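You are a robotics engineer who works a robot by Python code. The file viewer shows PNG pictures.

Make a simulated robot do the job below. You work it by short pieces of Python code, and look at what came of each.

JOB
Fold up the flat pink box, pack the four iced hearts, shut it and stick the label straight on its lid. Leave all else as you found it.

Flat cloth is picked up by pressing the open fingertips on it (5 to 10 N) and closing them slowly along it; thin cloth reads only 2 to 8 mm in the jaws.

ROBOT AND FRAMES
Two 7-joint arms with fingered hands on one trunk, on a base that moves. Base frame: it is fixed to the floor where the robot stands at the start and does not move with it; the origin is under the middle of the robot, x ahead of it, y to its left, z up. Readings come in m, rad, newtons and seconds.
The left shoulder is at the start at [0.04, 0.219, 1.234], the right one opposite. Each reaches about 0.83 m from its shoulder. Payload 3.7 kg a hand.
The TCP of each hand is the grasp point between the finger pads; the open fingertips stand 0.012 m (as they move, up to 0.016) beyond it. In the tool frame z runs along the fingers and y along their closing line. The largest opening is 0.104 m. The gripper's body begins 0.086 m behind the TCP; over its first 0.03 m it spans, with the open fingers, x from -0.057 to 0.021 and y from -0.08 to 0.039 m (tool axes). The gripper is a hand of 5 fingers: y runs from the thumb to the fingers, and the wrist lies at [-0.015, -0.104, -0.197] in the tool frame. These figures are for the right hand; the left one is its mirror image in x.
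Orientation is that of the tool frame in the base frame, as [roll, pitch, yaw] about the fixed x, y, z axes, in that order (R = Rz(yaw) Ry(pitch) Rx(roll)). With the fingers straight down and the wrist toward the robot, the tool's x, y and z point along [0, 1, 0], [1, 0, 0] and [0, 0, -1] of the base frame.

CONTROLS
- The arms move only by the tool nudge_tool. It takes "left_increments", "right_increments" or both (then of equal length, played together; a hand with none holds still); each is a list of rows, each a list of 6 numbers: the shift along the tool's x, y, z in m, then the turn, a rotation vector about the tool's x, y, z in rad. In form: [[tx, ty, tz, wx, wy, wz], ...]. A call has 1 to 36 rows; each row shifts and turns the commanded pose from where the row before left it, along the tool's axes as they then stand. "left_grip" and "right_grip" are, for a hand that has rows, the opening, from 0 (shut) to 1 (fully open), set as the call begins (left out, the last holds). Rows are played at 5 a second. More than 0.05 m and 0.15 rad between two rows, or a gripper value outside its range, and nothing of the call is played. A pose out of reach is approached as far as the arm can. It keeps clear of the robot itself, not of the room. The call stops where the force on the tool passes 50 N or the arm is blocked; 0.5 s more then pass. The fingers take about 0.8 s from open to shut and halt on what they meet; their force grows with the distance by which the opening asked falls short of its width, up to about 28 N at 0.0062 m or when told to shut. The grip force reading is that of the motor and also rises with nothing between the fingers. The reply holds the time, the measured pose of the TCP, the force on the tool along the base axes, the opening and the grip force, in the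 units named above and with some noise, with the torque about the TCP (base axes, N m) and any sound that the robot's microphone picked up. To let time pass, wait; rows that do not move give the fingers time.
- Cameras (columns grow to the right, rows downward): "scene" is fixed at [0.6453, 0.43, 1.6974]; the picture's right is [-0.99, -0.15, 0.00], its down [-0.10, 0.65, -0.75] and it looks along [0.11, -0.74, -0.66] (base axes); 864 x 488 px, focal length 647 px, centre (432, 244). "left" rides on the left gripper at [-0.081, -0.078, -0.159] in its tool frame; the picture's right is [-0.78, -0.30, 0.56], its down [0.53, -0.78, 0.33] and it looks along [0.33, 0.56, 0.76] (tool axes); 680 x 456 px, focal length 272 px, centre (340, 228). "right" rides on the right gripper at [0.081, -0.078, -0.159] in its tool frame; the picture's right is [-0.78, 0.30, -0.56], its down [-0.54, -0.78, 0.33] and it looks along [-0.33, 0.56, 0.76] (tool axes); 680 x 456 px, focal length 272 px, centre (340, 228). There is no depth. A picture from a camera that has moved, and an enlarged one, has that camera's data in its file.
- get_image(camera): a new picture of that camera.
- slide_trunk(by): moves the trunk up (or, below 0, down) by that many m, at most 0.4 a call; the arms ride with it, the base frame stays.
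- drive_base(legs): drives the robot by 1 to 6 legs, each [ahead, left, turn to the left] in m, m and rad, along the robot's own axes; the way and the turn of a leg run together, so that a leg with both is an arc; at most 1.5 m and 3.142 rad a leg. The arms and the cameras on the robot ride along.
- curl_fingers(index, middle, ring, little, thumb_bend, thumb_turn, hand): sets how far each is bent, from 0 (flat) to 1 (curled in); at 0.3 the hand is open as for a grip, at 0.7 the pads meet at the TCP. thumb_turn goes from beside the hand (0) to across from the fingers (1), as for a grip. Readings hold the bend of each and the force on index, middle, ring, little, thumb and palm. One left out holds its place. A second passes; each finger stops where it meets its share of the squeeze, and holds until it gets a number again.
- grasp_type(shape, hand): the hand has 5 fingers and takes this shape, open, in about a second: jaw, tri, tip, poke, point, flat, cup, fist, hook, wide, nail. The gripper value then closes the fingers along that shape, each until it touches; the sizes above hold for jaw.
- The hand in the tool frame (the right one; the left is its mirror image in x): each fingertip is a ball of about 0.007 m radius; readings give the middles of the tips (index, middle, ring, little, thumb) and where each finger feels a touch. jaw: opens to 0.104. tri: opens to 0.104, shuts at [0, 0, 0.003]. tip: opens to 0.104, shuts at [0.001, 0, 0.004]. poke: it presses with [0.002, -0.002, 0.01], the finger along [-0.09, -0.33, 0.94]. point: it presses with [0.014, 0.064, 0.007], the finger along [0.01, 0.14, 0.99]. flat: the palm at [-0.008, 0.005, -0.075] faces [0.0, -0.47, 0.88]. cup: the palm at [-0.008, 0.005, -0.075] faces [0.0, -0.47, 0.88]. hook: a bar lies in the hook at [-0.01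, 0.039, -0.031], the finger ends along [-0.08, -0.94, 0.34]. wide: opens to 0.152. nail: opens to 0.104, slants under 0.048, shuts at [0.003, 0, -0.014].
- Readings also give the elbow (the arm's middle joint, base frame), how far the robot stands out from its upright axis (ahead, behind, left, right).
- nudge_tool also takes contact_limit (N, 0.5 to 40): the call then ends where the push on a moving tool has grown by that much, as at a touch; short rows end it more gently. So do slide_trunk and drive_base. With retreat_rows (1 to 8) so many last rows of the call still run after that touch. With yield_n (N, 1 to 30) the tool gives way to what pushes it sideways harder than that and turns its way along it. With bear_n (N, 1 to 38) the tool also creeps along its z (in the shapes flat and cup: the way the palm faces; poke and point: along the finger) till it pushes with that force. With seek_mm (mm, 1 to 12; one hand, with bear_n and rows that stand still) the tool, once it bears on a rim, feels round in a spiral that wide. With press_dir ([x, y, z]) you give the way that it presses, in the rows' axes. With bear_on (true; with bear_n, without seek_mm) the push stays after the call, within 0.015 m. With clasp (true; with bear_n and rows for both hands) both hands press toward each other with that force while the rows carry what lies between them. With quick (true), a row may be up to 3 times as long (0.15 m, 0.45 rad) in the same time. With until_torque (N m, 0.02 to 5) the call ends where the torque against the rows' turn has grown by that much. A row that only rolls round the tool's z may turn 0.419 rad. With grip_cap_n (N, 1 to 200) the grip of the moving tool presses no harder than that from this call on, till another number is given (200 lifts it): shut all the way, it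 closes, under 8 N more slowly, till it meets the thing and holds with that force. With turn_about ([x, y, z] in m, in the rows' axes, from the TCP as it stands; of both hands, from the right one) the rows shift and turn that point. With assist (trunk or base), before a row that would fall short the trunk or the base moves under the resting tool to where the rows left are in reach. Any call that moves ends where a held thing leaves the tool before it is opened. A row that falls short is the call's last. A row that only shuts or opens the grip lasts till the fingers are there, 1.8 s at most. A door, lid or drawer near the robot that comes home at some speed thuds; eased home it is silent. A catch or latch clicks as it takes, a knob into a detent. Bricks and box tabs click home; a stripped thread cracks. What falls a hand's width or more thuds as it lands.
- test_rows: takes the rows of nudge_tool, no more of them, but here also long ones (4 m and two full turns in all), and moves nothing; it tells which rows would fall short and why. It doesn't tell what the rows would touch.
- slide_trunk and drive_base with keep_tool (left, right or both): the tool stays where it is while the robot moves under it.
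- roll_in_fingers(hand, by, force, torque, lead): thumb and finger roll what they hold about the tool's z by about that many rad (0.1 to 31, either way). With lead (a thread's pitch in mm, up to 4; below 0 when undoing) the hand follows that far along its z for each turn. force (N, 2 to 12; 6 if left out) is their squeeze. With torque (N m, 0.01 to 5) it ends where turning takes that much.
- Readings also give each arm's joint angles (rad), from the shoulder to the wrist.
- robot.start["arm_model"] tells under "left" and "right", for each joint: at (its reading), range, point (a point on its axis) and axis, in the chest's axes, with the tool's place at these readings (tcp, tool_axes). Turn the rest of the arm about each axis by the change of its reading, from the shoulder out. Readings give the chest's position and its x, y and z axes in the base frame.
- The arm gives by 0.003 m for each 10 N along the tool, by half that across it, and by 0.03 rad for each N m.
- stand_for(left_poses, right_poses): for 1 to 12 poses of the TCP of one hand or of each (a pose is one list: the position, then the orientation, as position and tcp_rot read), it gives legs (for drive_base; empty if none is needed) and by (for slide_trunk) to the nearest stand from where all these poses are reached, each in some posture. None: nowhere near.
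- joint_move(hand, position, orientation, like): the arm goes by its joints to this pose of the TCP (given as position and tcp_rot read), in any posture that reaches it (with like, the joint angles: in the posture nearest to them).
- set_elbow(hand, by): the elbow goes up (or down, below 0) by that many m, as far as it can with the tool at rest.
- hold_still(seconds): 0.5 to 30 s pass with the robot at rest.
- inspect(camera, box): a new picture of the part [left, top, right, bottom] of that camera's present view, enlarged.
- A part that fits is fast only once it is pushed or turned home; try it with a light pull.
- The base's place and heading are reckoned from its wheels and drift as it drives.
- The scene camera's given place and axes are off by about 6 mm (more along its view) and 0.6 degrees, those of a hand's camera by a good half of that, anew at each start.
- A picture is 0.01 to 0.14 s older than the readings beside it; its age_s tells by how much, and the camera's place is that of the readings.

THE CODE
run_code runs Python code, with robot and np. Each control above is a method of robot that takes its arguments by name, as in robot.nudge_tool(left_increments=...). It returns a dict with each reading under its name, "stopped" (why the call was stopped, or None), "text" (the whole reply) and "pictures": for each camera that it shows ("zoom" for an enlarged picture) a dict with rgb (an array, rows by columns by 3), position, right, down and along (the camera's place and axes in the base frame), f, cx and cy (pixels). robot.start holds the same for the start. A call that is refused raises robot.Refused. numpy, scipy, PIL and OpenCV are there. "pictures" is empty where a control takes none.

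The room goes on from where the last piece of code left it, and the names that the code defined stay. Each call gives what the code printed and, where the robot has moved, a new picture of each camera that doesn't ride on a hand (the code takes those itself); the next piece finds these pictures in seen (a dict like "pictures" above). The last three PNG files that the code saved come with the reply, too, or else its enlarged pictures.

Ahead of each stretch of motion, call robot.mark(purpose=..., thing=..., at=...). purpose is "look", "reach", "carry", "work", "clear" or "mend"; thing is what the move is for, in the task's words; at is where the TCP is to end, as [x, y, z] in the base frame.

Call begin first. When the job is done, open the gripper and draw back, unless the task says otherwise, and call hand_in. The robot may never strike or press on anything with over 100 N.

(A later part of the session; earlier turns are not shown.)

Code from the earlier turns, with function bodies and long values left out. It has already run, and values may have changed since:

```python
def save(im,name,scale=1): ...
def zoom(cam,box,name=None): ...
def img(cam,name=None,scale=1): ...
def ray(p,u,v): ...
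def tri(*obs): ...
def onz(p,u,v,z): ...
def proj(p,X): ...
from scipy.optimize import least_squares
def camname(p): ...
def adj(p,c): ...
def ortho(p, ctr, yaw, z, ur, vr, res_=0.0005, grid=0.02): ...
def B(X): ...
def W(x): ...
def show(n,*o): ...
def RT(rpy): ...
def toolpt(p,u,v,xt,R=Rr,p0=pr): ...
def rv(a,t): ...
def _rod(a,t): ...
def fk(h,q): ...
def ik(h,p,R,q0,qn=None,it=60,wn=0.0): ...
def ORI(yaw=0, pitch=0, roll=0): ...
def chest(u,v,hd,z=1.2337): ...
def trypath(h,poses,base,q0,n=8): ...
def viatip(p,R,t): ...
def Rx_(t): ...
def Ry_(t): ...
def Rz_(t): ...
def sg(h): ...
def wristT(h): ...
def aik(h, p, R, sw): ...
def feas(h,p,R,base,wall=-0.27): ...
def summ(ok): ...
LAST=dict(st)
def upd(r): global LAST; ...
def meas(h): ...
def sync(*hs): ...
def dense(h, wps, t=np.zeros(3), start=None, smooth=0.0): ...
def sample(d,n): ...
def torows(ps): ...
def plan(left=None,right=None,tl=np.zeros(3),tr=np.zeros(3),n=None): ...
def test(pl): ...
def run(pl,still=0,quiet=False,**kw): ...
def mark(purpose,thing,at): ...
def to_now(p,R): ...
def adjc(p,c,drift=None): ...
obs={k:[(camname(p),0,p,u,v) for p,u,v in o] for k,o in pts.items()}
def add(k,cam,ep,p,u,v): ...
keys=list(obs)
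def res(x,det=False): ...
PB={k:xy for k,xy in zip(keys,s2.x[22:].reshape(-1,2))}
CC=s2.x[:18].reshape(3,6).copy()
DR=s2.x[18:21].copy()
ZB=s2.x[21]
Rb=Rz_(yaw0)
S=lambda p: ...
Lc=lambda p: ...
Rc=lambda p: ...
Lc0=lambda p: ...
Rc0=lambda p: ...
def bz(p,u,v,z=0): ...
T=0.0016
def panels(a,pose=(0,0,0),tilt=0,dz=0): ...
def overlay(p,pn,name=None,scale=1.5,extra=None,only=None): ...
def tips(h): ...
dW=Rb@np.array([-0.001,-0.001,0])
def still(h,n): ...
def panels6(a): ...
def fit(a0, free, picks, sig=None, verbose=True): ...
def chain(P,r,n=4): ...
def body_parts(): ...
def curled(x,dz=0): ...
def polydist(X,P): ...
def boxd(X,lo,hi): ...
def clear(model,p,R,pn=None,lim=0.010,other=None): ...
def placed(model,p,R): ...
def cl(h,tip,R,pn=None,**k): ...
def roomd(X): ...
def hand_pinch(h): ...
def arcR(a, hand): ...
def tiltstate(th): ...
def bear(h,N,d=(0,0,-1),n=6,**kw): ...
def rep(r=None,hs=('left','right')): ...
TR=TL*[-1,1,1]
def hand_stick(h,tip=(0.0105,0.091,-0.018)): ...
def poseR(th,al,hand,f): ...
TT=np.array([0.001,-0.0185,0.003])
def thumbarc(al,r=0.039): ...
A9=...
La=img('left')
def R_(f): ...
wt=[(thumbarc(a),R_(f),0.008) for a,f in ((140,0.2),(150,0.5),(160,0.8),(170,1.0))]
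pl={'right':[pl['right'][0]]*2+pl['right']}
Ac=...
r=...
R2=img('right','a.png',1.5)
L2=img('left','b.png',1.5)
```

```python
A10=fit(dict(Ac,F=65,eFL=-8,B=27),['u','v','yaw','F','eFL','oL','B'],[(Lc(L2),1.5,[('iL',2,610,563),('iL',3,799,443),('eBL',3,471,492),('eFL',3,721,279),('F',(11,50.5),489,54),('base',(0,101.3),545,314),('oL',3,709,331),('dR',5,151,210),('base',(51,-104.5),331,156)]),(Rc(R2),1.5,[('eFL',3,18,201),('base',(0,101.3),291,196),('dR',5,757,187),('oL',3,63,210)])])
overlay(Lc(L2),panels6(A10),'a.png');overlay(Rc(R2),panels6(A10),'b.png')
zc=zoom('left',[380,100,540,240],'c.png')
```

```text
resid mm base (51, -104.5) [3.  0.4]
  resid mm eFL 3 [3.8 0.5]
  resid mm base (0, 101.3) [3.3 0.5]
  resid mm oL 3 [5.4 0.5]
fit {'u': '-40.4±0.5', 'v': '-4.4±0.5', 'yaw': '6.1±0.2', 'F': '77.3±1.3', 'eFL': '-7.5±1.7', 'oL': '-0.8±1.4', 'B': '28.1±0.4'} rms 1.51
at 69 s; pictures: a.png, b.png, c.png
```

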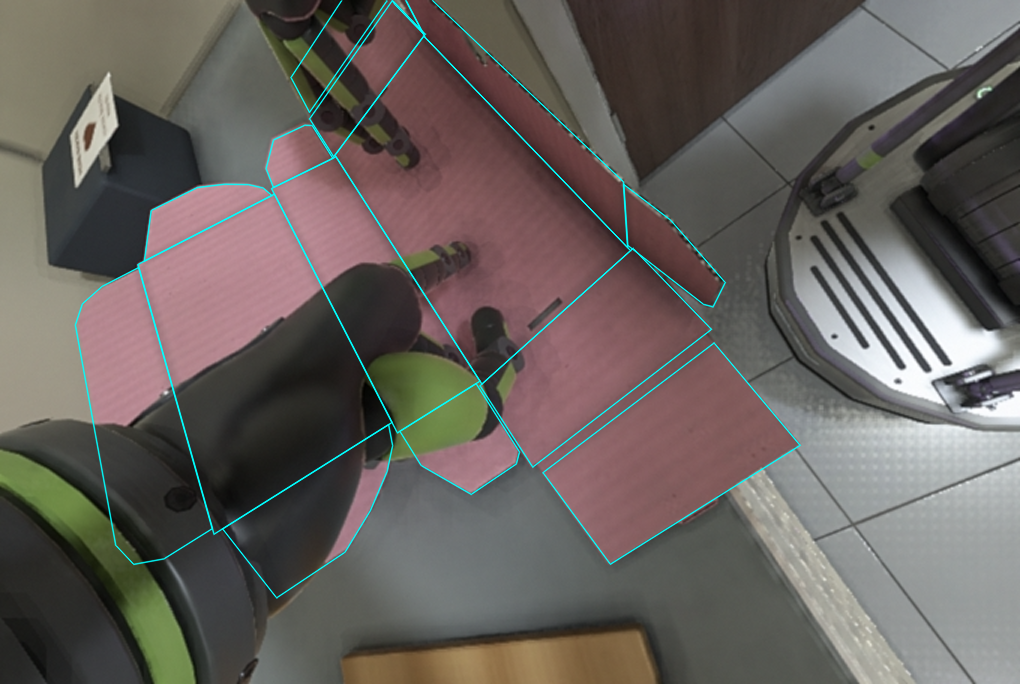

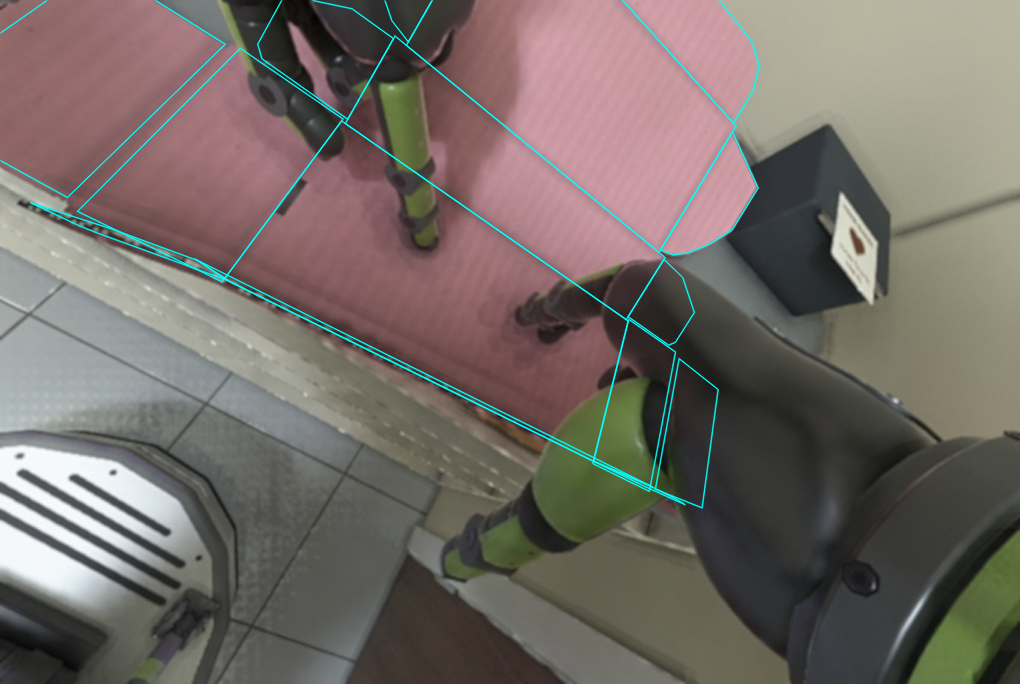

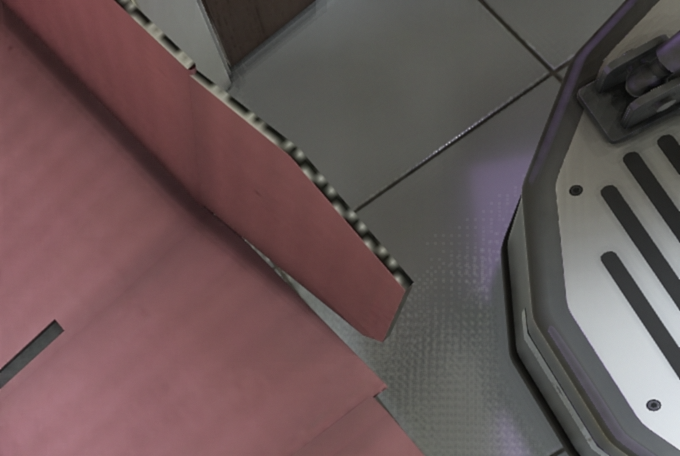

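```python
overlay(Rc(R2),{},'a.png',extra=np.vstack([tips('left')[[0,4]],tips('right')[[0,1,4]]]))
overlay(Lc(L2),{},'b.png',extra=np.vstack([tips('left')[[0,4]],tips('right')[[0,1,2,3]]]))
za=zoom('scene',[350,200,620,470]);overlay(S(za),panels6(A10),'c.png',extra=tips('right'))
```

```text
at 71 s; pictures: a.png, b.png, c.png
```

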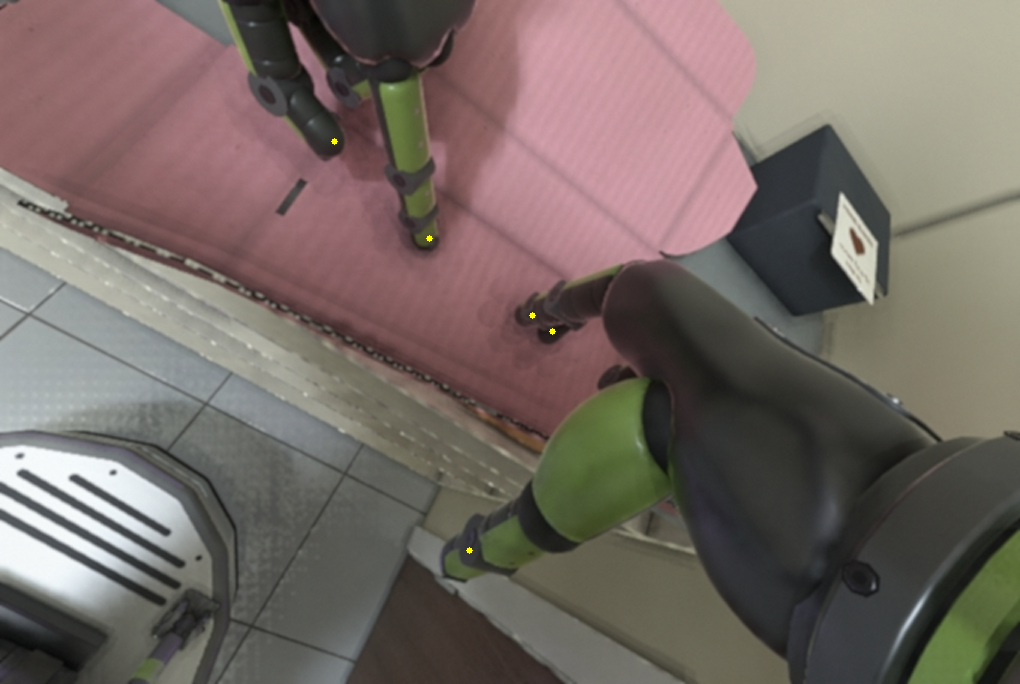

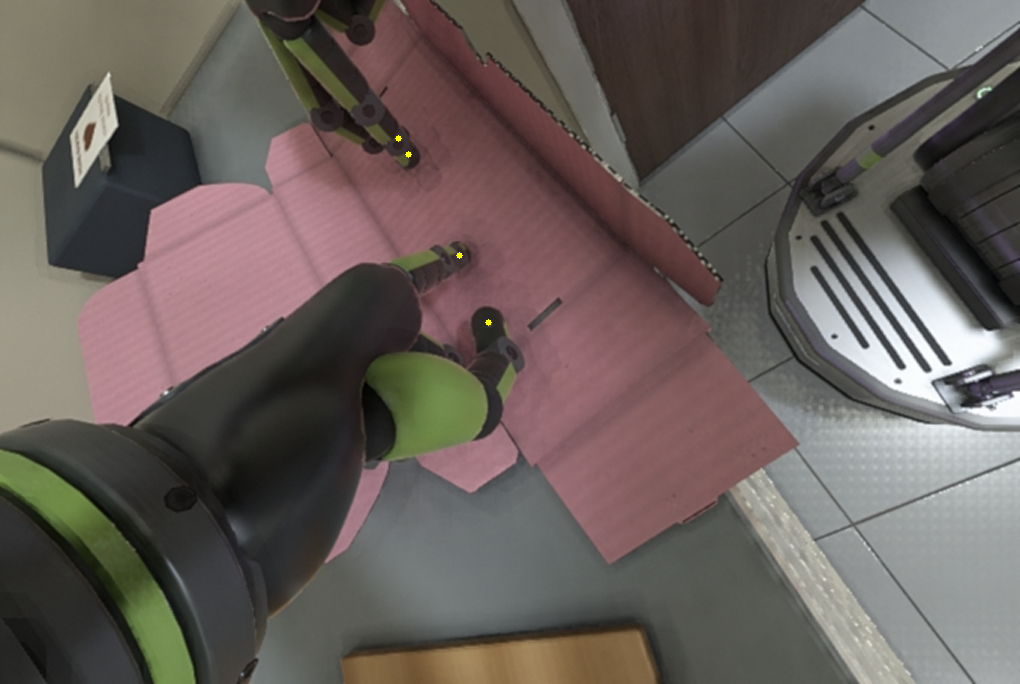

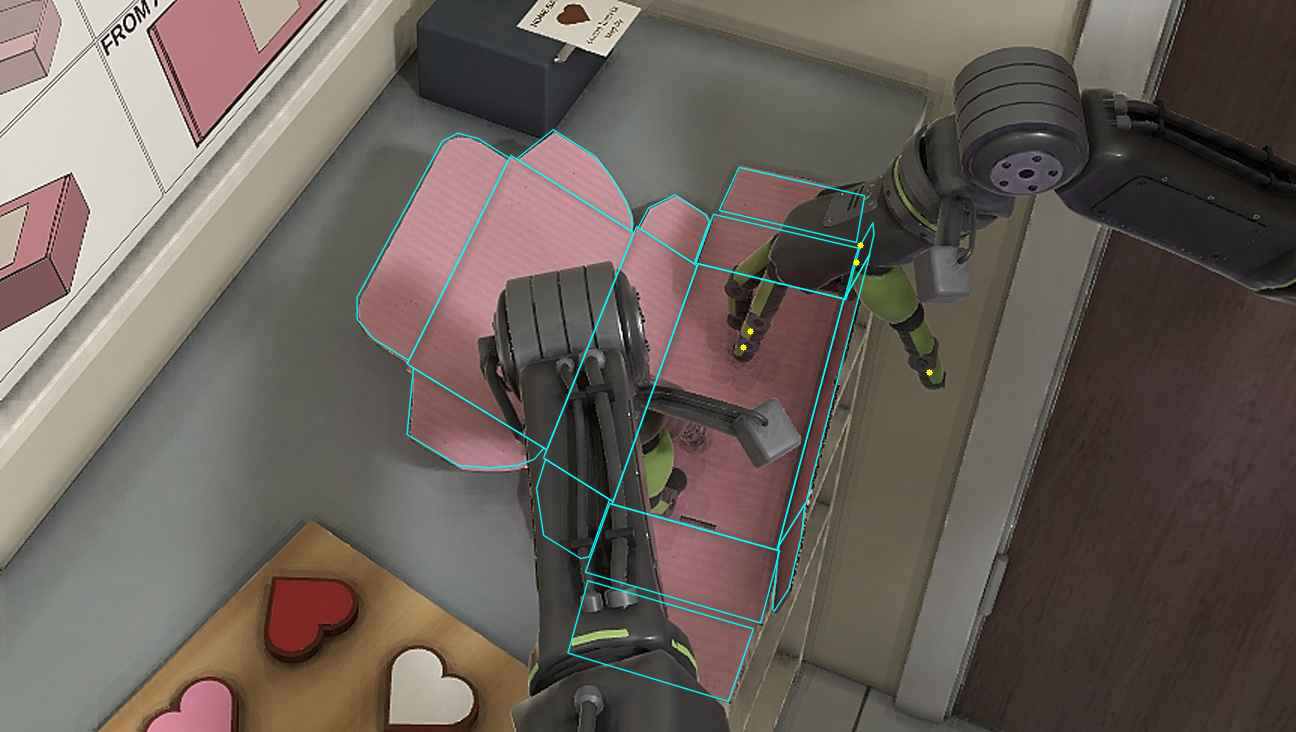

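```python
A10b=fit(A10,['u','v','yaw','F','eFL','B'],[(Lc(L2),1.5,[('iL',2,610,563),('iL',3,799,443),('eBL',3,471,492),('eFL',3,721,279),('F',(11,50.5),489,54),('base',(0,101.3),545,314),('oL',3,709,331),('dR',5,151,210),('base',(51,-104.5),331,156)]),(S(za),1.5,[('iR',2,740,166),('dR',5,554,131),('dL',5,407,437),('iL',3,729,701),('base',(0,101.3),698,522)])])
pn=panels6(A10b);loc=lambda pn,n,xy:(pn['_'][n]@np.array([xy[0]/1000,xy[1]/1000,T/2,1]))[:3]
cal=[(R2,1.5,tips('left')[0],423,238),(R2,1.5,tips('left')[4],326,140),(R2,1.5,tips('right')[0],529,315),(R2,1.5,tips('right')[4],463,556),(R2,1.5,loc(pn,'base',(0,101.3)),291,196),(R2,1.5,loc(pn,'oL',(-52,50.5)),63,210),(R2,1.5,pn['dR'][5],757,187),(R2,1.5,pn['eFL'][3],18,201)]
def resR(c):
    r=[]
    for p,sc,X,u,v in cal: r+=list((proj(adjc(p,c),W(X))[0]-np.array([u,v])/sc)/1.2)
    for k in keys:
        for cam,ep,p,u,v in obs[k]:
            if cam==2: r+=list((proj(adjc(p,c,DR if ep==0 else None),np.r_[PB[k],ZB]+dW)[0]-[u,v])/4)
    return np.r_[r,c[:3]/0.0025,c[3:]/0.004]
sr=least_squares(resR,CC[2]);print(CC[2],sr.x);print(np.round(resR(CC[2])[:16],1),np.round(sr.fun[:16],1),np.round(sr.fun[16:],1))
CC[2]=sr.x;A10=A10b
```

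```text
resid mm base (51, -104.5) [ 2.8 -0.2]
fit {'u': '-40.5±0.4', 'v': '-5.1±0.4', 'yaw': '6.1±0.1', 'F': '77.5±1.4', 'eFL': '-7.0±2.0', 'B': '27.8±0.4'} rms 0.78
[-0.0018 -0.0009  0.0021 -0.0016 -0.0003  0.0016] [ 0.0018 -0.0006  0.0047  0.0005 -0.0074  0.0009]
[ 3.4  0.1  4.5  0.8  1.7  0.4  3.6 -3.1  4.7  0.9  8.6  1.1  0.5  1.   8.9  1.3] [ 0.8 -0.4  0.4 -0.4 -0.2  0.4 -0.4 -1.2  1.   0.1  2.7  0.3  1.   0.3  0.7  0.1] [-0.1 -0.1 -1.2  0.5 -0.2  0.1 -0.2 -0.2 -0.1 -0.  -0.3 -0.3 -0.3 -0.3 -0.3  0.  -1.8  0.4 -0.3 -0.1  0.1  0.1 -0.1 -0.1  0.3  0.5 -2.4  0.1 -0.4
 -0.  -1.6  1.  -2.4  0.1  0.7 -0.2  1.9  0.1 -1.8  0.2]
at 71 s; pictures: none, as the robot has not moved
```

```python
def LP(a,x):  # local mm -> box frame
    return np.array([a['u'],a['v'],0])/1000+Rz_(np.radians(a['yaw']))@(np.array(x,float)/1000)
def LO(a,yaw=0,pitch=0,roll=0): return ORI(yaw+a['yaw'],pitch,roll)
def hand_jaw(h):
    d=body_parts()
    d['fingers']=np.vstack([chain(P,[0.011,0.0095,0.0085,0.007]) for P in([(0.010,0.028,-0.076),(0.008,0.047,-0.036),(0.007,0.055,-0.012),(0.006,0.059,0.003)],[(-0.011,0.033,-0.080),(-0.011,0.063,-0.041),(-0.011,0.065,-0.013),(-0.011,0.059,0.004)],[(-0.028,0.031,-0.080),(-0.028,0.058,-0.042),(-0.028,0.062,-0.016),(-0.028,0.06,0)],[(-0.044,0.026,-0.084),(-0.044,0.047,-0.052),(-0.043,0.054,-0.033),(-0.043,0.057,-0.019)])])
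    d['thumb']=chain([(0,-0.033,-0.080),(0,-0.046,-0.042),(0,-0.055,-0.018),(0,-0.060,0.003)],[0.018,0.012,0.0095,0.0075])
    if h=='left':
        for k in d: d[k]=d[k]*[-1,1,1,1]
    return d
HRj=hand_jaw('right');HLj=hand_jaw('left');TJ=np.array([-0.011,0.059,0.004])
Rh=LO(A10,0,8);ph=LP(A10,(-20,-29,6))
for b in (125,130,135,140): print(b,clear(HRj,ph-Rh@TJ,Rh,panels6(dict(A10,B=b)),lim=0.006))
def touch(model,t,tip,R,d,pn,names,parts=('tip','shaft'),back=0.03):
    # slide the hand along d from behind until it touches the named panels
    Sg=np.vstack([model[k] for k in parts]);d=np.array(d)/np.linalg.norm(d)
    for s_ in np.arange(-back,0.0101,0.0005):
        X=tip+d*s_-R@t+Sg[:,:3]@R.T
        if min((polydist(X,pn[n])-Sg[:,3]).min() for n in names)<=0: break
    return tip+d*s_
TL=np.array([-0.0125,0.089,-0.015]);HL=hand_stick('left',(0.0125,0.089,-0.015))
wB=[]
for b,r_,vt,yw,pt in [(28,112,122,-88,0),(42,108,112,-88,8),(57,100,100,-90,12),(72,88,91,-92,10),(90,75,88,-92,2),(108,68,88,-90,-4),(122,66,88,-88,-8),(135,64,88,-86,-10)]:
    a=dict(A10,B=b);pn=panels6(a);t_=np.radians(b);R=LO(A10,yw,pt)
    tip=LP(A10,(50.5+r_*np.cos(t_),vt,r_*np.sin(t_)));n=Rz_(np.radians(A10['yaw']))@np.array([-np.sin(t_),0,np.cos(t_)])
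    tp=touch(HL,TL,tip,R,n,pn,('lid','dL','B','eBL'),back=0.06);wB.append((tp,R,0.014))
    print(b,np.round(tp*1000),'gap %.0f'%(1000*(tip-tp)@n),cl('left',tp,R,pn,lim=0.006,other=placed(HRj,ph-Rh@TJ,Rh)),summ(feas('left',tp-R@TL,R,(-0.497,0.17,-8.6))))
```

```text
125 fingers-base:-2 fingers-table:1
130 fingers-base:-2 fingers-table:1
135 fingers-base:-2 fingers-table:1 fingers-lid:5 palm-lid:6
140 palm-lid:-7 fingers-lid:-7 palm-tuck:-6 fingers-tuck:-3 fingers-base:-2 fingers-table:1
28 [110. 134.  24.] gap 32 shaft-dL:-0 [ -30, 120] 0.77 [ -15, 125] 0.77 
42 [ 98. 122.  50.] gap 30 shaft-dL:-0 [ -30, 115] 0.90 [ -25, 125] 0.90 
57 [ 75. 108.  69.] gap 26 shaft-dL:-0 [ -30, 110] 0.93 [ -30, 125] 0.97 
72 [46. 96. 78.] gap 20 shaft-dL:-0 [ -30, 115] 0.98 [ -25, 125] 1.00 
90 [ 9. 89. 75.] gap 9 shaft-dL:-0 shaft-lid:0 tip-lid:0 tip-dL:1 thumb-dL:4 [ -25, 125] 1.04 [ -15, 125] 0.67 
108 [-13.  86.  67.] gap 8 tip-lid:-0 shaft-lid:2 tip-dL:2 shaft-dL:2 thumb-dL:4 [ -20, 125] 0.95 [ -10, 125] 0.53 
122 [-28.  85.  60.] gap 7 tip-lid:-0 tip-dL:3 shaft-lid:4 shaft-dL:4 thumb-dL:5 [ -15, 125] 0.87 [   0, 125] 0.44 
135 [-39.  83.  51.] gap 7 tip-lid:-0 tip-dL:4 shaft-lid:6 [ -15, 125] 0.82 [   0,  80] 0.40
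at 71 s; pictures: none, as the robot has not moved
```

```python
mark('reach','base of the pink box (hold it down)',ph-Rh@TJ)
sync('right')
r=run(plan(right=[(ph+[0.012,0,0.048],LO(A10,0,2),0.02)],tr=TJ),quiet=True)
r=upd(robot.grasp_type(shape='jaw',hand='right'));print(LAST['right_fingertips'],LAST['left_finger forces'],r.get('left_still pressing with'))
r=run(plan(right=[(ph+[0,0,0.012],Rh,0.02),(ph+[0,0,0.001],Rh,0.006)],tr=TJ))
r=bear('right',13,n=6)
rep(hs=('left',))
L2=img('left');overlay(Lc(L2),panels6(A10),'a.png')
```

```text
extra {'left_still pressing with': 10, 'left_touch': [[-0.0112, 0.0914, -0.0127], None, None, None, None]}
[[0.0051, 0.0592, 0.0029], [-0.0112, 0.0589, 0.0043], [-0.0287, 0.0531, 0.0024], [-0.0441, 0.0479, -0.0151], [0.0003, -0.0582, 0.0009]] [9.8, 0.0, 0.0, 0.1, 0.0, 0.1] 10
extra {'left_still pressing with': 10, 'left_touch': [[-0.0115, 0.0913, -0.0129], None, None, None, None], 'right_touch': [None, [-0.0098, 0.0616, 0.0109], None, None, None]}
right tcp [-0.1173 -0.0302  0.0041] err [-0.2  1.3  1.3] 0.006 F [ 0.5 -0.4  0.6] M [ 0.01 -0.06  0.02] w 0.0974 ff [0.1, 0.8, 0.0, 0.0, 0.1, 0.0]
    q [-0.066, 0.435, -0.422, 2.126, 0.117, -1.114, 0.365] elbow [-0.51  -0.176  0.122] index [-59.2 -18.6   9.3] [0.0051, 0.0592, 0.0029]
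{'left_mean force': [2.91, 0.87, 9.28], 'left_still pressing with': 10, 'left_touch': [[-0.0104, 0.0926, -0.0139], None, None, None, None], 'right_mean force': [-3.21, 1.0, 9.29], 'right_still pressing with': 13, 'right_touch': [None, [-0.0091, 0.0623, 0.0111], None, None, None]}
right tcp [-0.1176 -0.031   0.0001] err [0. 0. 0.] 0.000 F [-3.6  0.4 10.3] M [-0.01 -0.66 -0.03] w 0.0975 ff [0.0, 10.5, 0.0, 0.1, 0.0, 0.1]
    q [-0.087, 0.433, -0.421, 2.117, 0.087, -1.061, 0.368] elbow [-0.515 -0.175  0.125] index [-59.7 -19.4   7.2] [0.0051, 0.0592, 0.0029]
[0.3, 0.3, 0.3, 0.3, 0.35, 0.97] [0.0051, 0.0592, 0.0029] [[-0.0597 -0.0194  0.0072]
 [-0.0585 -0.0351  0.0063]
 [-0.0558 -0.0524  0.0106]]
left tcp [-0.0167  0.1299  0.0127] err [ 0.6  0.1 -0.7] 0.013 F [2.2 1.5 9.6] M [-0.9   0.07  0.2 ] w 0.046 ff [9.8, 0.0, 0.0, 0.0, 0.0, 0.1]
    q [0.997, 0.328, -1.267, 1.332, 1.218, -1.204, -0.567] elbow [-0.158  0.428  0.254] index [-28.7  37.4   5.7] [-0.0094, 0.0914, -0.0178]
at 77 s; pictures: scene, a.png
```

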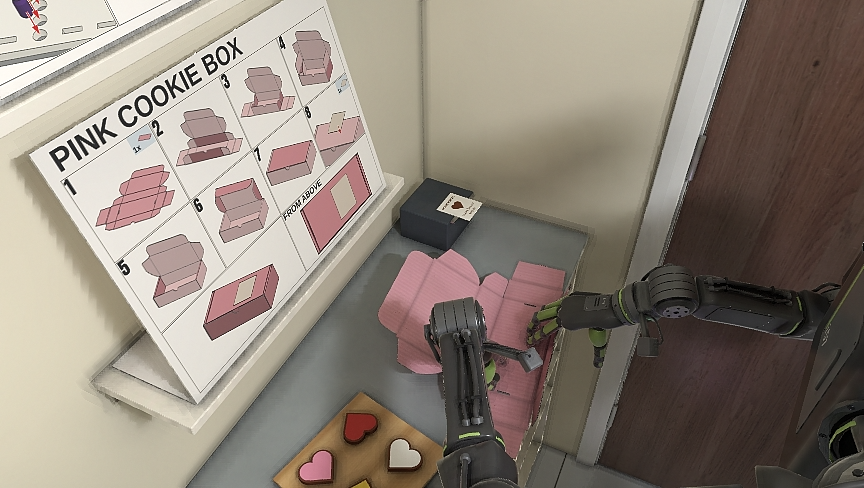

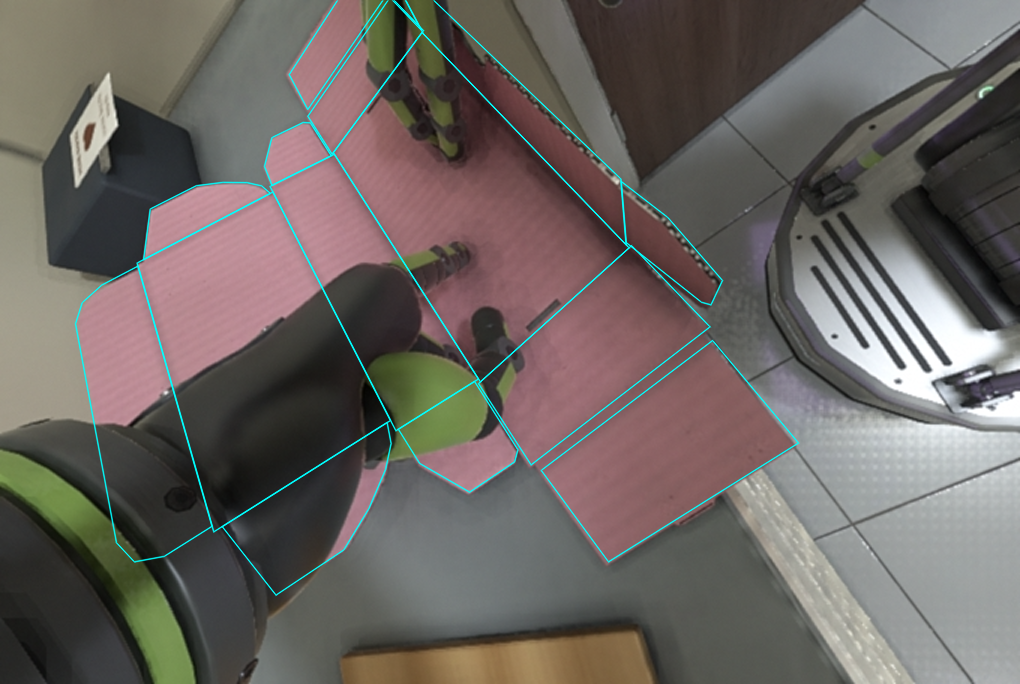

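```python
sync('left')
pn=panels6(A10)
wl=[([-0.028,0.05,0.035],LO(A10,-97,-14),0.025),([0.0,0.15,0.072],LO(A10,-96,-8)),([0.06,0.19,0.06],LO(A10,-92,-2)),([0.104,0.178,0.03],LO(A10,-88,0),0.025),(wB[0][0]+[0,0,-0.003],wB[0][1],0.015)]
for p,R in sample(dense('left',wl,TL),16):
    c=clear(HL,p,R,pn,lim=0.006,other=placed(HRj,*meas('right')))
    if c: print(np.round((p+R@TL)*1000),c)
pl=plan(left=wl+wB[1:5],tl=TL);r=test(pl)
```

```text
[-32.  41.   4.] tip-base:-4 tip-table:-2
[110. 134.  21.] shaft-dL:1
rows 22 TEST: every row is in reach
left fingertips at the last pose, as now bent (base frame): [[0.675, -0.232, 0.891], [0.717, -0.14, 0.93], [0.732, -0.142, 0.935], [0.744, -0.144, 0.94], [0.681, -0.172, 0.9]]
at 80 s; pictures: scene
```

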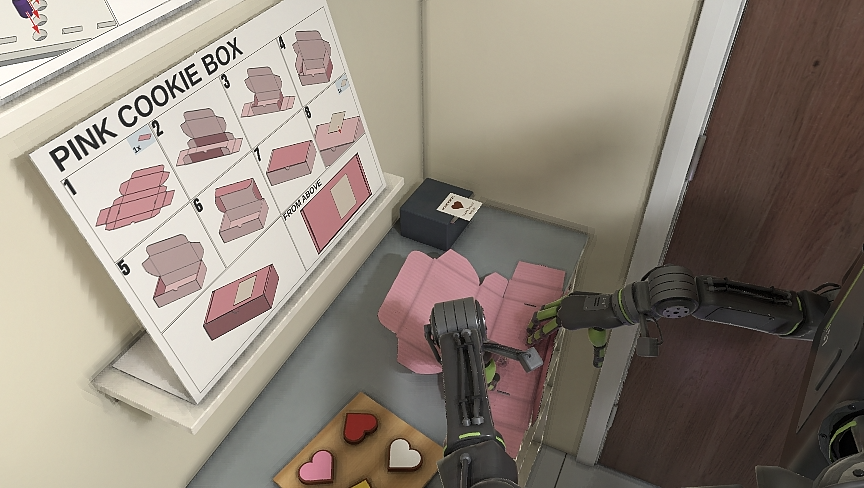

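```python
mark('reach','lid of the pink box',wB[0][0]-wB[0][1]@TL)
r=run(plan(left=wl[:3],tl=TL));sync('left')
print(LAST['left_fingertips'][0])
r=run(plan(left=wl[3:],tl=TL),quiet=True)
mark('work','back wall and lid of the pink box',wB[4][0]-wB[4][1]@TL)
r=run(plan(left=wB[1:5],tl=TL));rep(hs=('right',))
za=zoom('scene',[350,200,620,470],'a.png');R2=img('right','b.png',1.5);L2=img('left','c.png',1.5)
```

```text
extra {'right_still pressing with': 13, 'right_touch': [None, [-0.0087, 0.0624, 0.0106], None, None, None]}
left tcp [0.0667 0.2793 0.0475] err [ 0.7 -0.9 -0.6] 0.036 F [-0.7  1.3  0.5] M [0.   0.03 0.  ] w 0.0437 ff [0.1, 0.0, 0.0, 0.0, 0.0, 0.1]
    q [0.965, 0.623, -1.014, 1.197, 1.545, -1.21, -1.018] elbow [-0.178  0.517  0.268] index [ 59.7 189.5  56. ] [-0.0126, 0.0884, -0.0147]
[-0.0126, 0.0884, -0.0147]
extra {'right_still pressing with': 13, 'right_touch': [None, [-0.0092, 0.062, 0.0113], None, None, None]}
extra {'left_touch': [[-0.0202, 0.0836, -0.0115], None, None, None, None], 'right_still pressing with': 13, 'right_touch': [None, [-0.0085, 0.0619, 0.0107], None, None, None]}
left tcp [0.017  0.1777 0.055 ] err [ 1.7 -0.1 -1.9] 0.004 F [0.8 0.8 0.8] M [-0.1   0.05  0.13] w 0.0399 ff [1.5, 0.0, 0.1, 0.1, 0.0, 0.0]
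    q [0.911, 0.567, -1.059, 1.445, 1.454, -1.065, -0.735] elbow [-0.181  0.502  0.251] index [ 8.3 94.7 68.8] [-0.0149, 0.0826, -0.0107]
right tcp [-0.1152 -0.0288  0.0007] err [2.4 2.2 0.6] 0.004 F [-2.8  0.5 11.6] M [-0.01 -0.72  0.01] w 0.0974 ff [0.0, 11.9, 0.0, 0.0, 0.0, 0.1]
    q [-0.086, 0.433, -0.421, 2.117, 0.087, -1.059, 0.367] elbow [-0.513 -0.177  0.121] index [-57.3 -17.2   8. ] [0.0051, 0.0592, 0.0029]
at 91 s; pictures: scene, a.png, b.png, c.png
```

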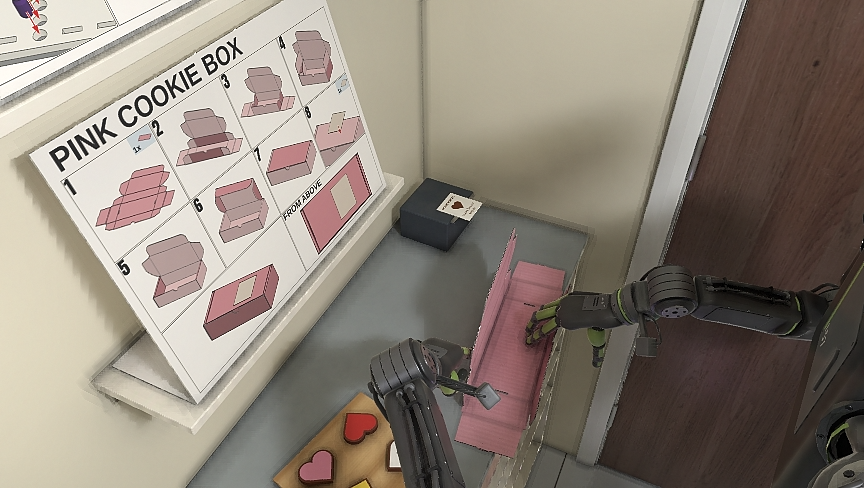

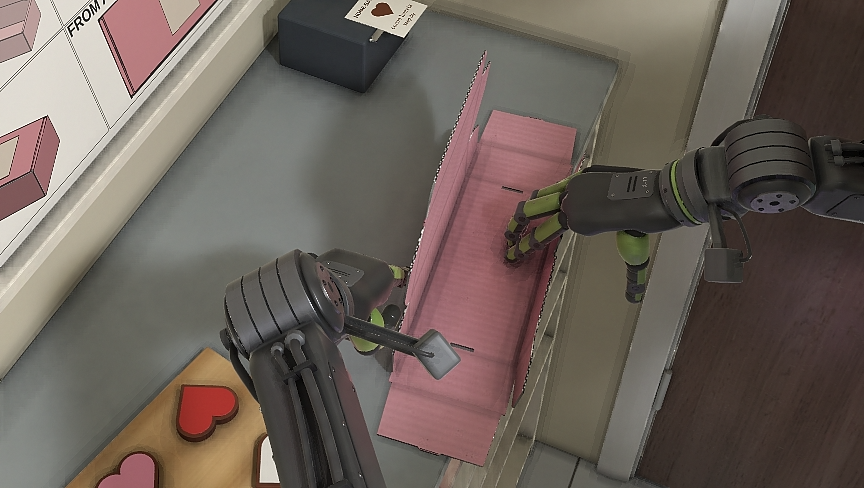

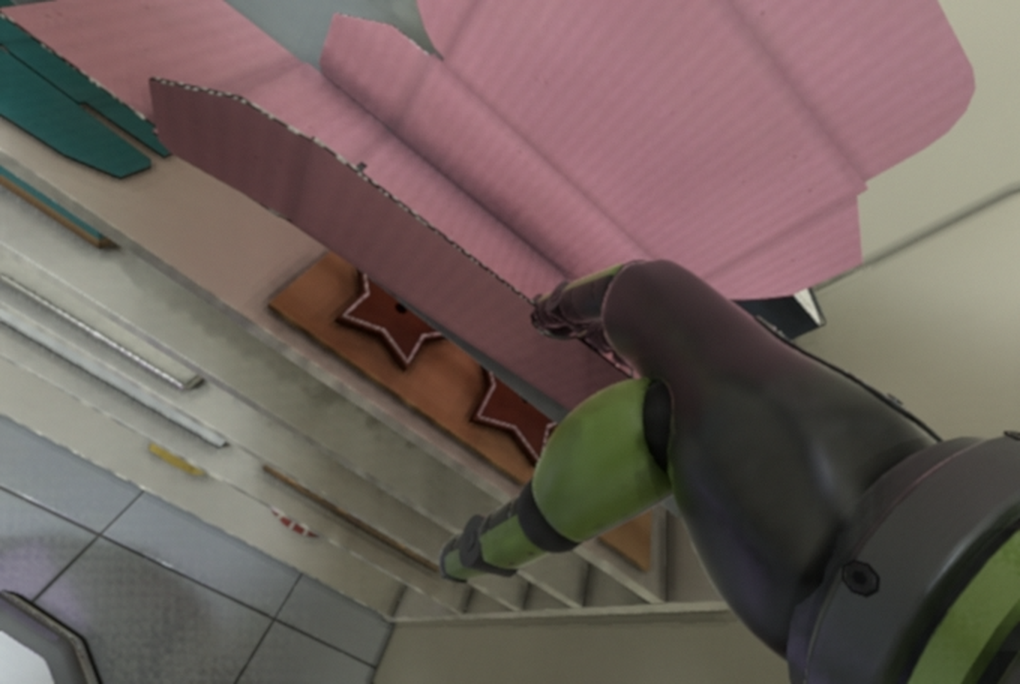

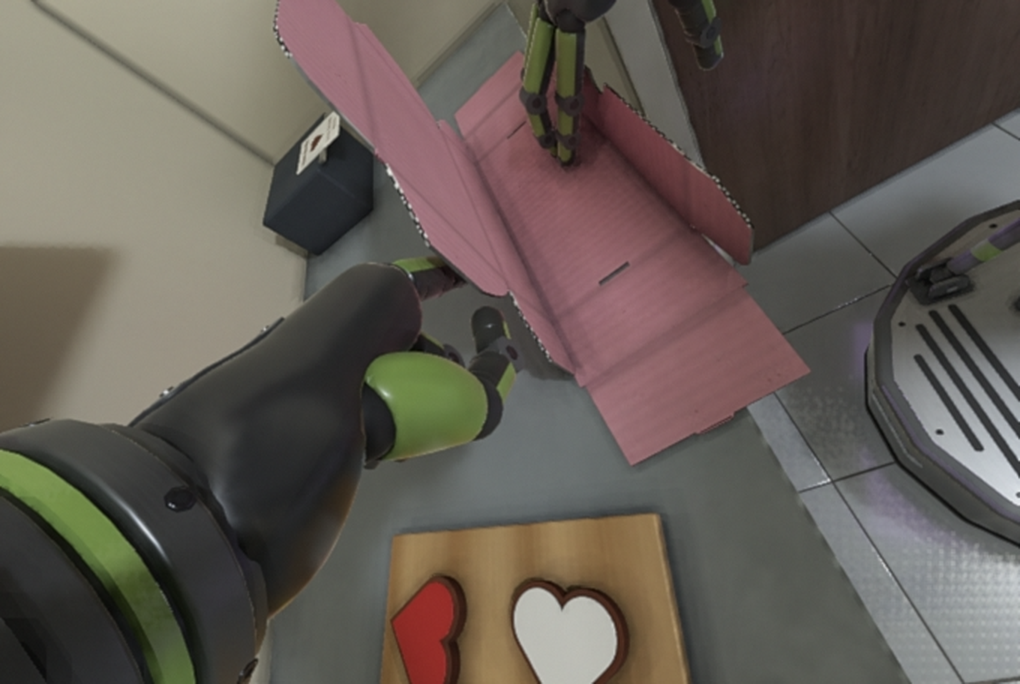

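```python
A11=fit(dict(A10,B=90,lid=2),['u','v','yaw','F','B','lid','dL'],[(Lc(L2),1.5,[('iL',2,632,465),('iL',3,809,371),('base',(0,101.3),614,273),('eFL',3,752,228),('eBL',3,553,361),('dL',5,386,167),('dL',4,428,244)]),(S(za),1,[('iR',2,493,110),('iR',3,576,127),('iL',2,377,433),('iL',3,483,466)]),(Rc(R2),1.5,[('eBL',3,333,14),('eFL',3,150,79),('dR',5,861,263),('lid',3,867,190),('lid',1,444,60)])])
overlay(Rc(R2),panels6(A11),'a.png')
sync('left')
w2=[(p+[0,-0.005,0.002],R,0.01) for p,R,_ in wB[5:]]
w2[-1]=(w2[-1][0]+[0.001,0,0.001],w2[-1][1],0.008)
pl=plan(left=w2,tl=TL);r=test(pl)
```

```text
resid mm dL 5 [-0.7 37.4]
  resid mm dL 4 [ 4.  28.4]
  resid mm iR 3 [-1.   2.8]
  resid mm eBL 3 [ 2.  -0.5]
  resid mm dR 5 [3.  1.1]
fit {'u': '-38.0±0.7', 'v': '-5.2±0.4', 'yaw': '6.0±0.2', 'F': '79.0±1.9', 'B': '87.9±2.0', 'lid': '10.1±3.2', 'dL': '-34.4±3.3'} rms 7.63
rows 6 TEST: every row is in reach
left fingertips at the last pose, as now bent (base frame): [[0.622, -0.217, 0.873], [0.657, -0.139, 0.934], [0.672, -0.14, 0.939], [0.684, -0.142, 0.944], [0.625, -0.168, 0.898]]
at 93 s; pictures: scene, a.png
```

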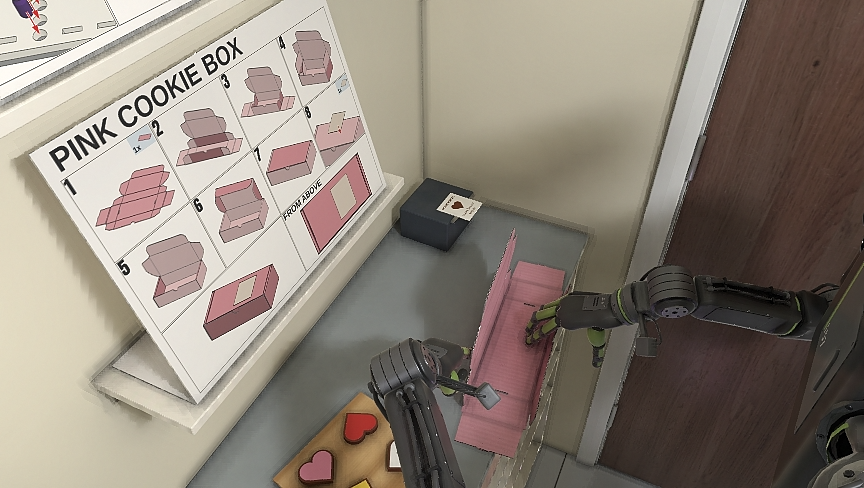

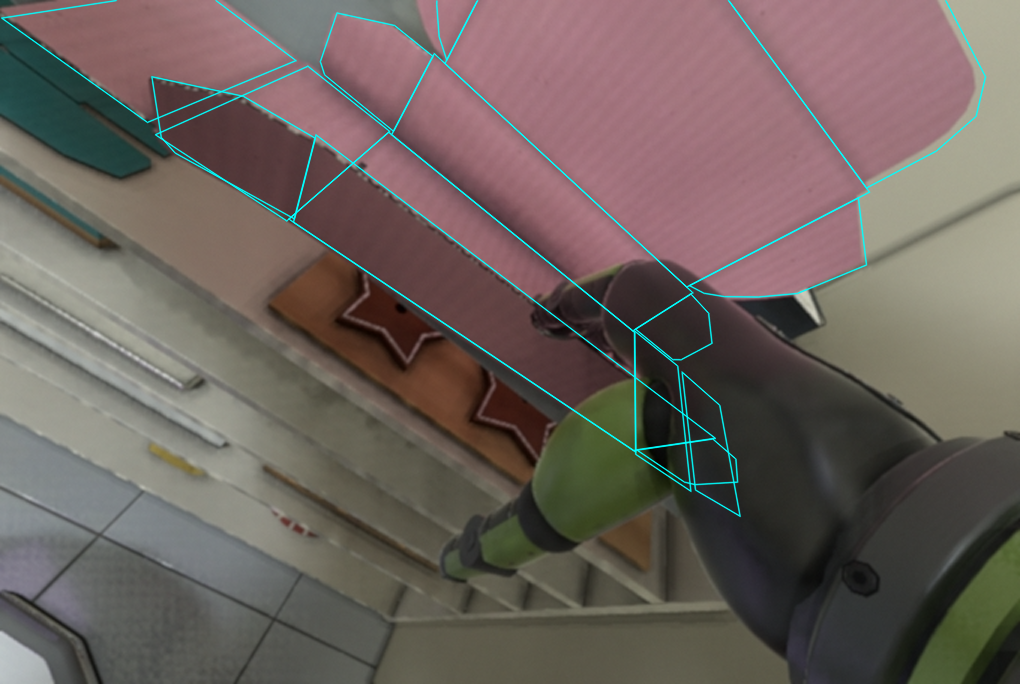

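```python
mark('work','back wall of the pink box (over-fold)',pl['left'][-1][0])
r=run(pl,contact_limit=4.5);rep(hs=('right',))
za=zoom('scene',[350,200,620,470],'a.png');R2=img('right','b.png',1.5);L2=img('left','c.png',1.5)
```

```text
extra {'left_touch': [[-0.0186, 0.0836, -0.0072], None, None, None, None], 'right_still pressing with': 13, 'right_touch': [None, [-0.0093, 0.0622, 0.0108], None, None, None]}
left tcp [-0.0434  0.1699  0.0546] err [-1.4  0.4  0.3] 0.002 F [1.6 0.7 1. ] M [-0.05 -0.03  0.07] w 0.0406 ff [1.1, 0.0, 0.1, 0.0, 0.0, 0.1]
    q [0.958, 0.569, -1.199, 1.695, 1.187, -1.182, -0.258] elbow [-0.175  0.503  0.26 ] index [-43.3  83.6  52.1] [-0.015, 0.0841, -0.0122]
right tcp [-0.1151 -0.029   0.0008] err [2.5 2.  0.7] 0.006 F [-1.3 -1.5 13.9] M [-0.02 -0.85 -0.1 ] w 0.0981 ff [0.1, 13.2, 0.1, 0.0, 0.1, 0.0]
    q [-0.086, 0.431, -0.421, 2.119, 0.084, -1.058, 0.368] elbow [-0.513 -0.176  0.117] index [-57.2 -17.4   8.2] [0.0051, 0.0592, 0.0029]
at 100 s; pictures: scene, a.png, b.png, c.png
```

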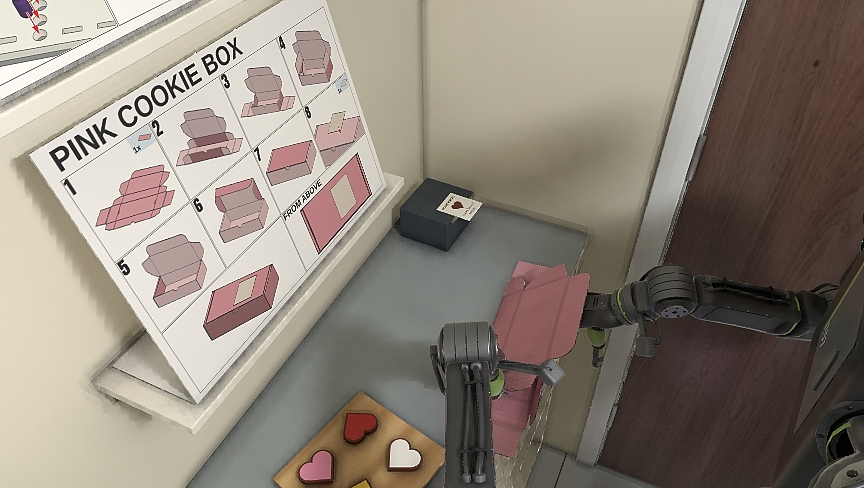

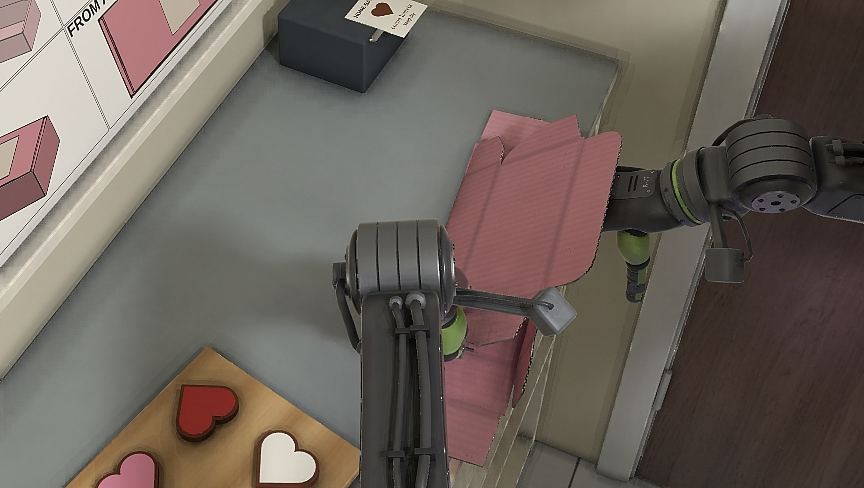

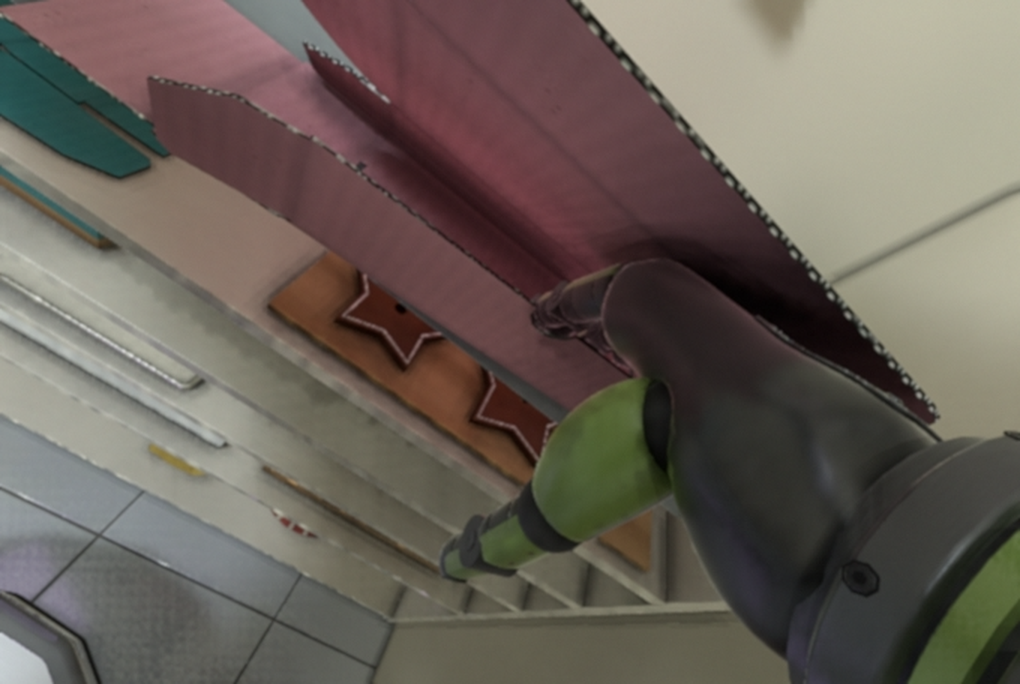

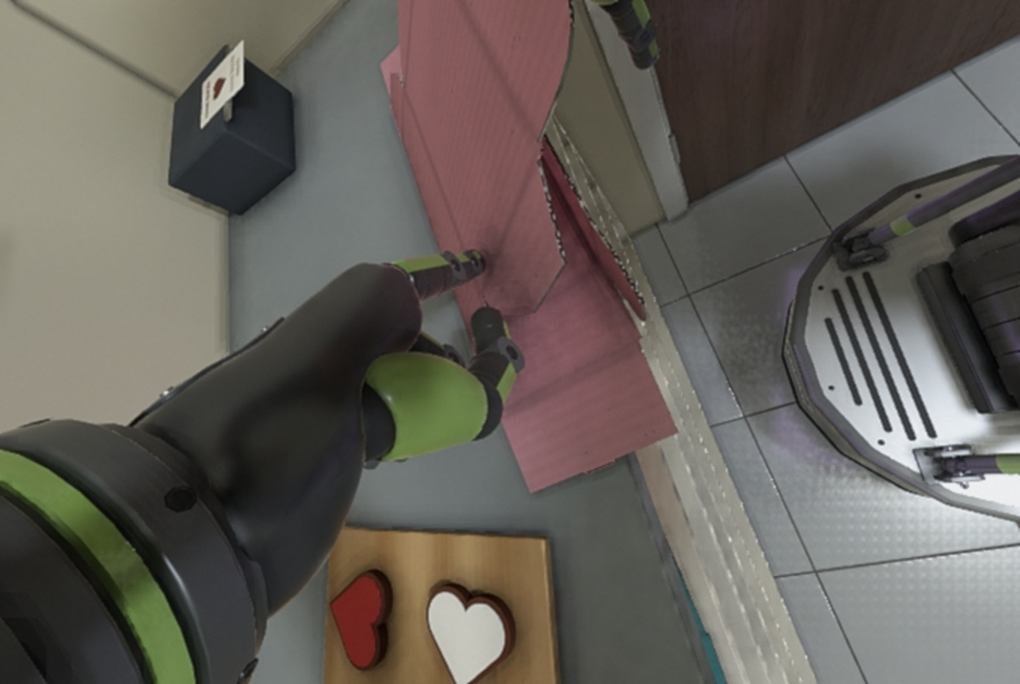

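```python
A12=fit(dict(A11,B=132,lid=4,dL=0),['u','v','yaw','F','B','lid','dL'],[(Lc(L2),1.5,[('iL',2,532,492),('iL',3,679,432),('eFL',3,646,316),('dL',5,564,263),('dL',4,535,311)]),(S(za),1,[('iR',2,493,110),('iL',3,483,466),('dR',5,575,115),('eBR',3,499,136)]),(Rc(R2),1.5,[('eBL',3,304,43),('eFL',3,149,77)])])
A13=dict(A12,B=66,lid=0,dL=0,F=78)
def onpanel(a,n,xy,off=-0.0078):
    return (panels6(a)['_'][n]@np.array([xy[0]/1000,xy[1]/1000,off,1]))[:3]
wr=[(onpanel(dict(A13,B=b),'lid',(vt,14),-0.009),LO(A13,-90,pt),0.025) for b,vt,pt in [(115,86,-7),(92,88,-2),(70,94,0)]]
wr+=[(onpanel(dict(A13,B=58),'lid',(130,8),-0.014),LO(A13,-92,-3),0.025),(onpanel(A13,'eBL',(27,40),-0.022),LO(A13,-92,-10),0.02)]
for p,R,_ in wr: print(np.round(p*1000),cl('left',p,R,panels6(A13),lim=0.006))
def earpath(a,n,es,oris,rs=(26,35),step=0.009,other=None,h='left'):
    out=[]
    for e,o in zip(es,oris):
        b=dict(a);b[n]=e;R=LO(a,*o);p=onpanel(b,n,rs);out.append((p,R,step))
        t=TL if h=='left' else TR
        print(n,e,np.round(p*1000),cl(h,p,R,panels6(b),lim=0.005,other=other),summ(feas(h,p-R@t,R,(-0.497,0.17,-8.6))))
    return out
oth=placed(HRj,*meas('right'))
weB=earpath(A13,'eBL',[0,25,50,75,100,120,140],[(-92,-10),(-88,-12),(-80,-14),(-72,-16),(-62,-18),(-55,-20),(-48,-20)],other=oth)
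A14=dict(A13,eBL=72)
weF=earpath(A14,'eFL',[-7,20,50,75,100,120,140],[(-60,-8),(-62,-10),(-66,-13),(-70,-16),(-76,-20),(-82,-22),(-86,-22)],other=oth)
```

```text
resid mm eFL 3 [-0.5 -6.3]
  resid mm dR 5 [ 1.8 -1.5]
fit {'u': '-37.8±0.6', 'v': '-4.9±0.4', 'yaw': '5.7±0.2', 'F': '77.1±1.7', 'B': '137.4±1.5', 'lid': '2.1±2.6', 'dL': '-1.7±2.9'} rms 1.34
[-15.  84.  62.] fist-dL:0
[10. 88. 65.] fist-dL:-3 palm-dL:5
[33. 97. 57.] shaft-dL:-9 tip-dL:-6 tip-lid:-5 shaft-lid:-4 fist-dL:-0 palm-dL:4
[ 42. 134.  42.] 
[ 29. 146.  15.] 
eBL 0 [ 16. 140.  20.] shaft-eBL:-5 tip-eBL:-3 [ -25, 125] 1.02 [  -5, 125] 0.66 
eBL 25 [  2. 138.  27.] shaft-eBL:-3 tip-eBL:-2 [ -25, 125] 1.01 [   0, 125] 0.55 
eBL 50 [-10. 131.  32.] shaft-eBL:-0 tip-eBL:-0 [ -20, 125] 0.87 [   5,  80] 0.40 
eBL 75 [-18. 118.  36.] tip-eBL:0 shaft-eBL:2 [ -15, 125] 0.78 [  10, 125] 0.27 
eBL 100 [-20. 103.  38.] tip-eBL:0 shaft-eBL:4 [  -5, 125] 0.74 [  20, 125] 0.43 
eBL 120 [-17.  90.  37.] tip-eBL:0 [  -5, 125] 0.75 [  50, 125] 0.57 
eBL 140 [-11.  80.  35.] tip-eBL:0 [   0, 125] 0.77 [  40, 125] 0.70 
eFL -7 [-119.  125.   23.] shaft-eFL:-1 tip-eFL:-1 [   5, 125] 0.32 [  50, 125] 0.32 
eFL 20 [-103.  128.   26.] tip-eFL:-0 shaft-eFL:1 [   5, 125] 0.37 [  15, 125] 0.37 
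eFL 50 [-85. 123.  30.] tip-eFL:-0 shaft-eFL:3 [   0, 125] 0.47 [  15, 125] 0.47 
eFL 75 [-74. 112.  32.] tip-eFL:-0 shaft-eFL:3 [   0, 125] 0.57 [  15, 125] 0.43 
eFL 100 [-69.  98.  33.] tip-eFL:-0 shaft-eFL:3 [  15, 125] 0.69 [  15, 125] 0.23 
eFL 120 [-69.  85.  32.] tip-eFL:-0 shaft-eFL:3 [  20, 125] 0.77 [  20,  45] 0.21 
eFL 140 [-74.  74.  31.] tip-eFL:-0 shaft-eFL:3 [  15, 125] 0.81 [  15,  55] 0.24
at 100 s; pictures: none, as the robot has not moved
```

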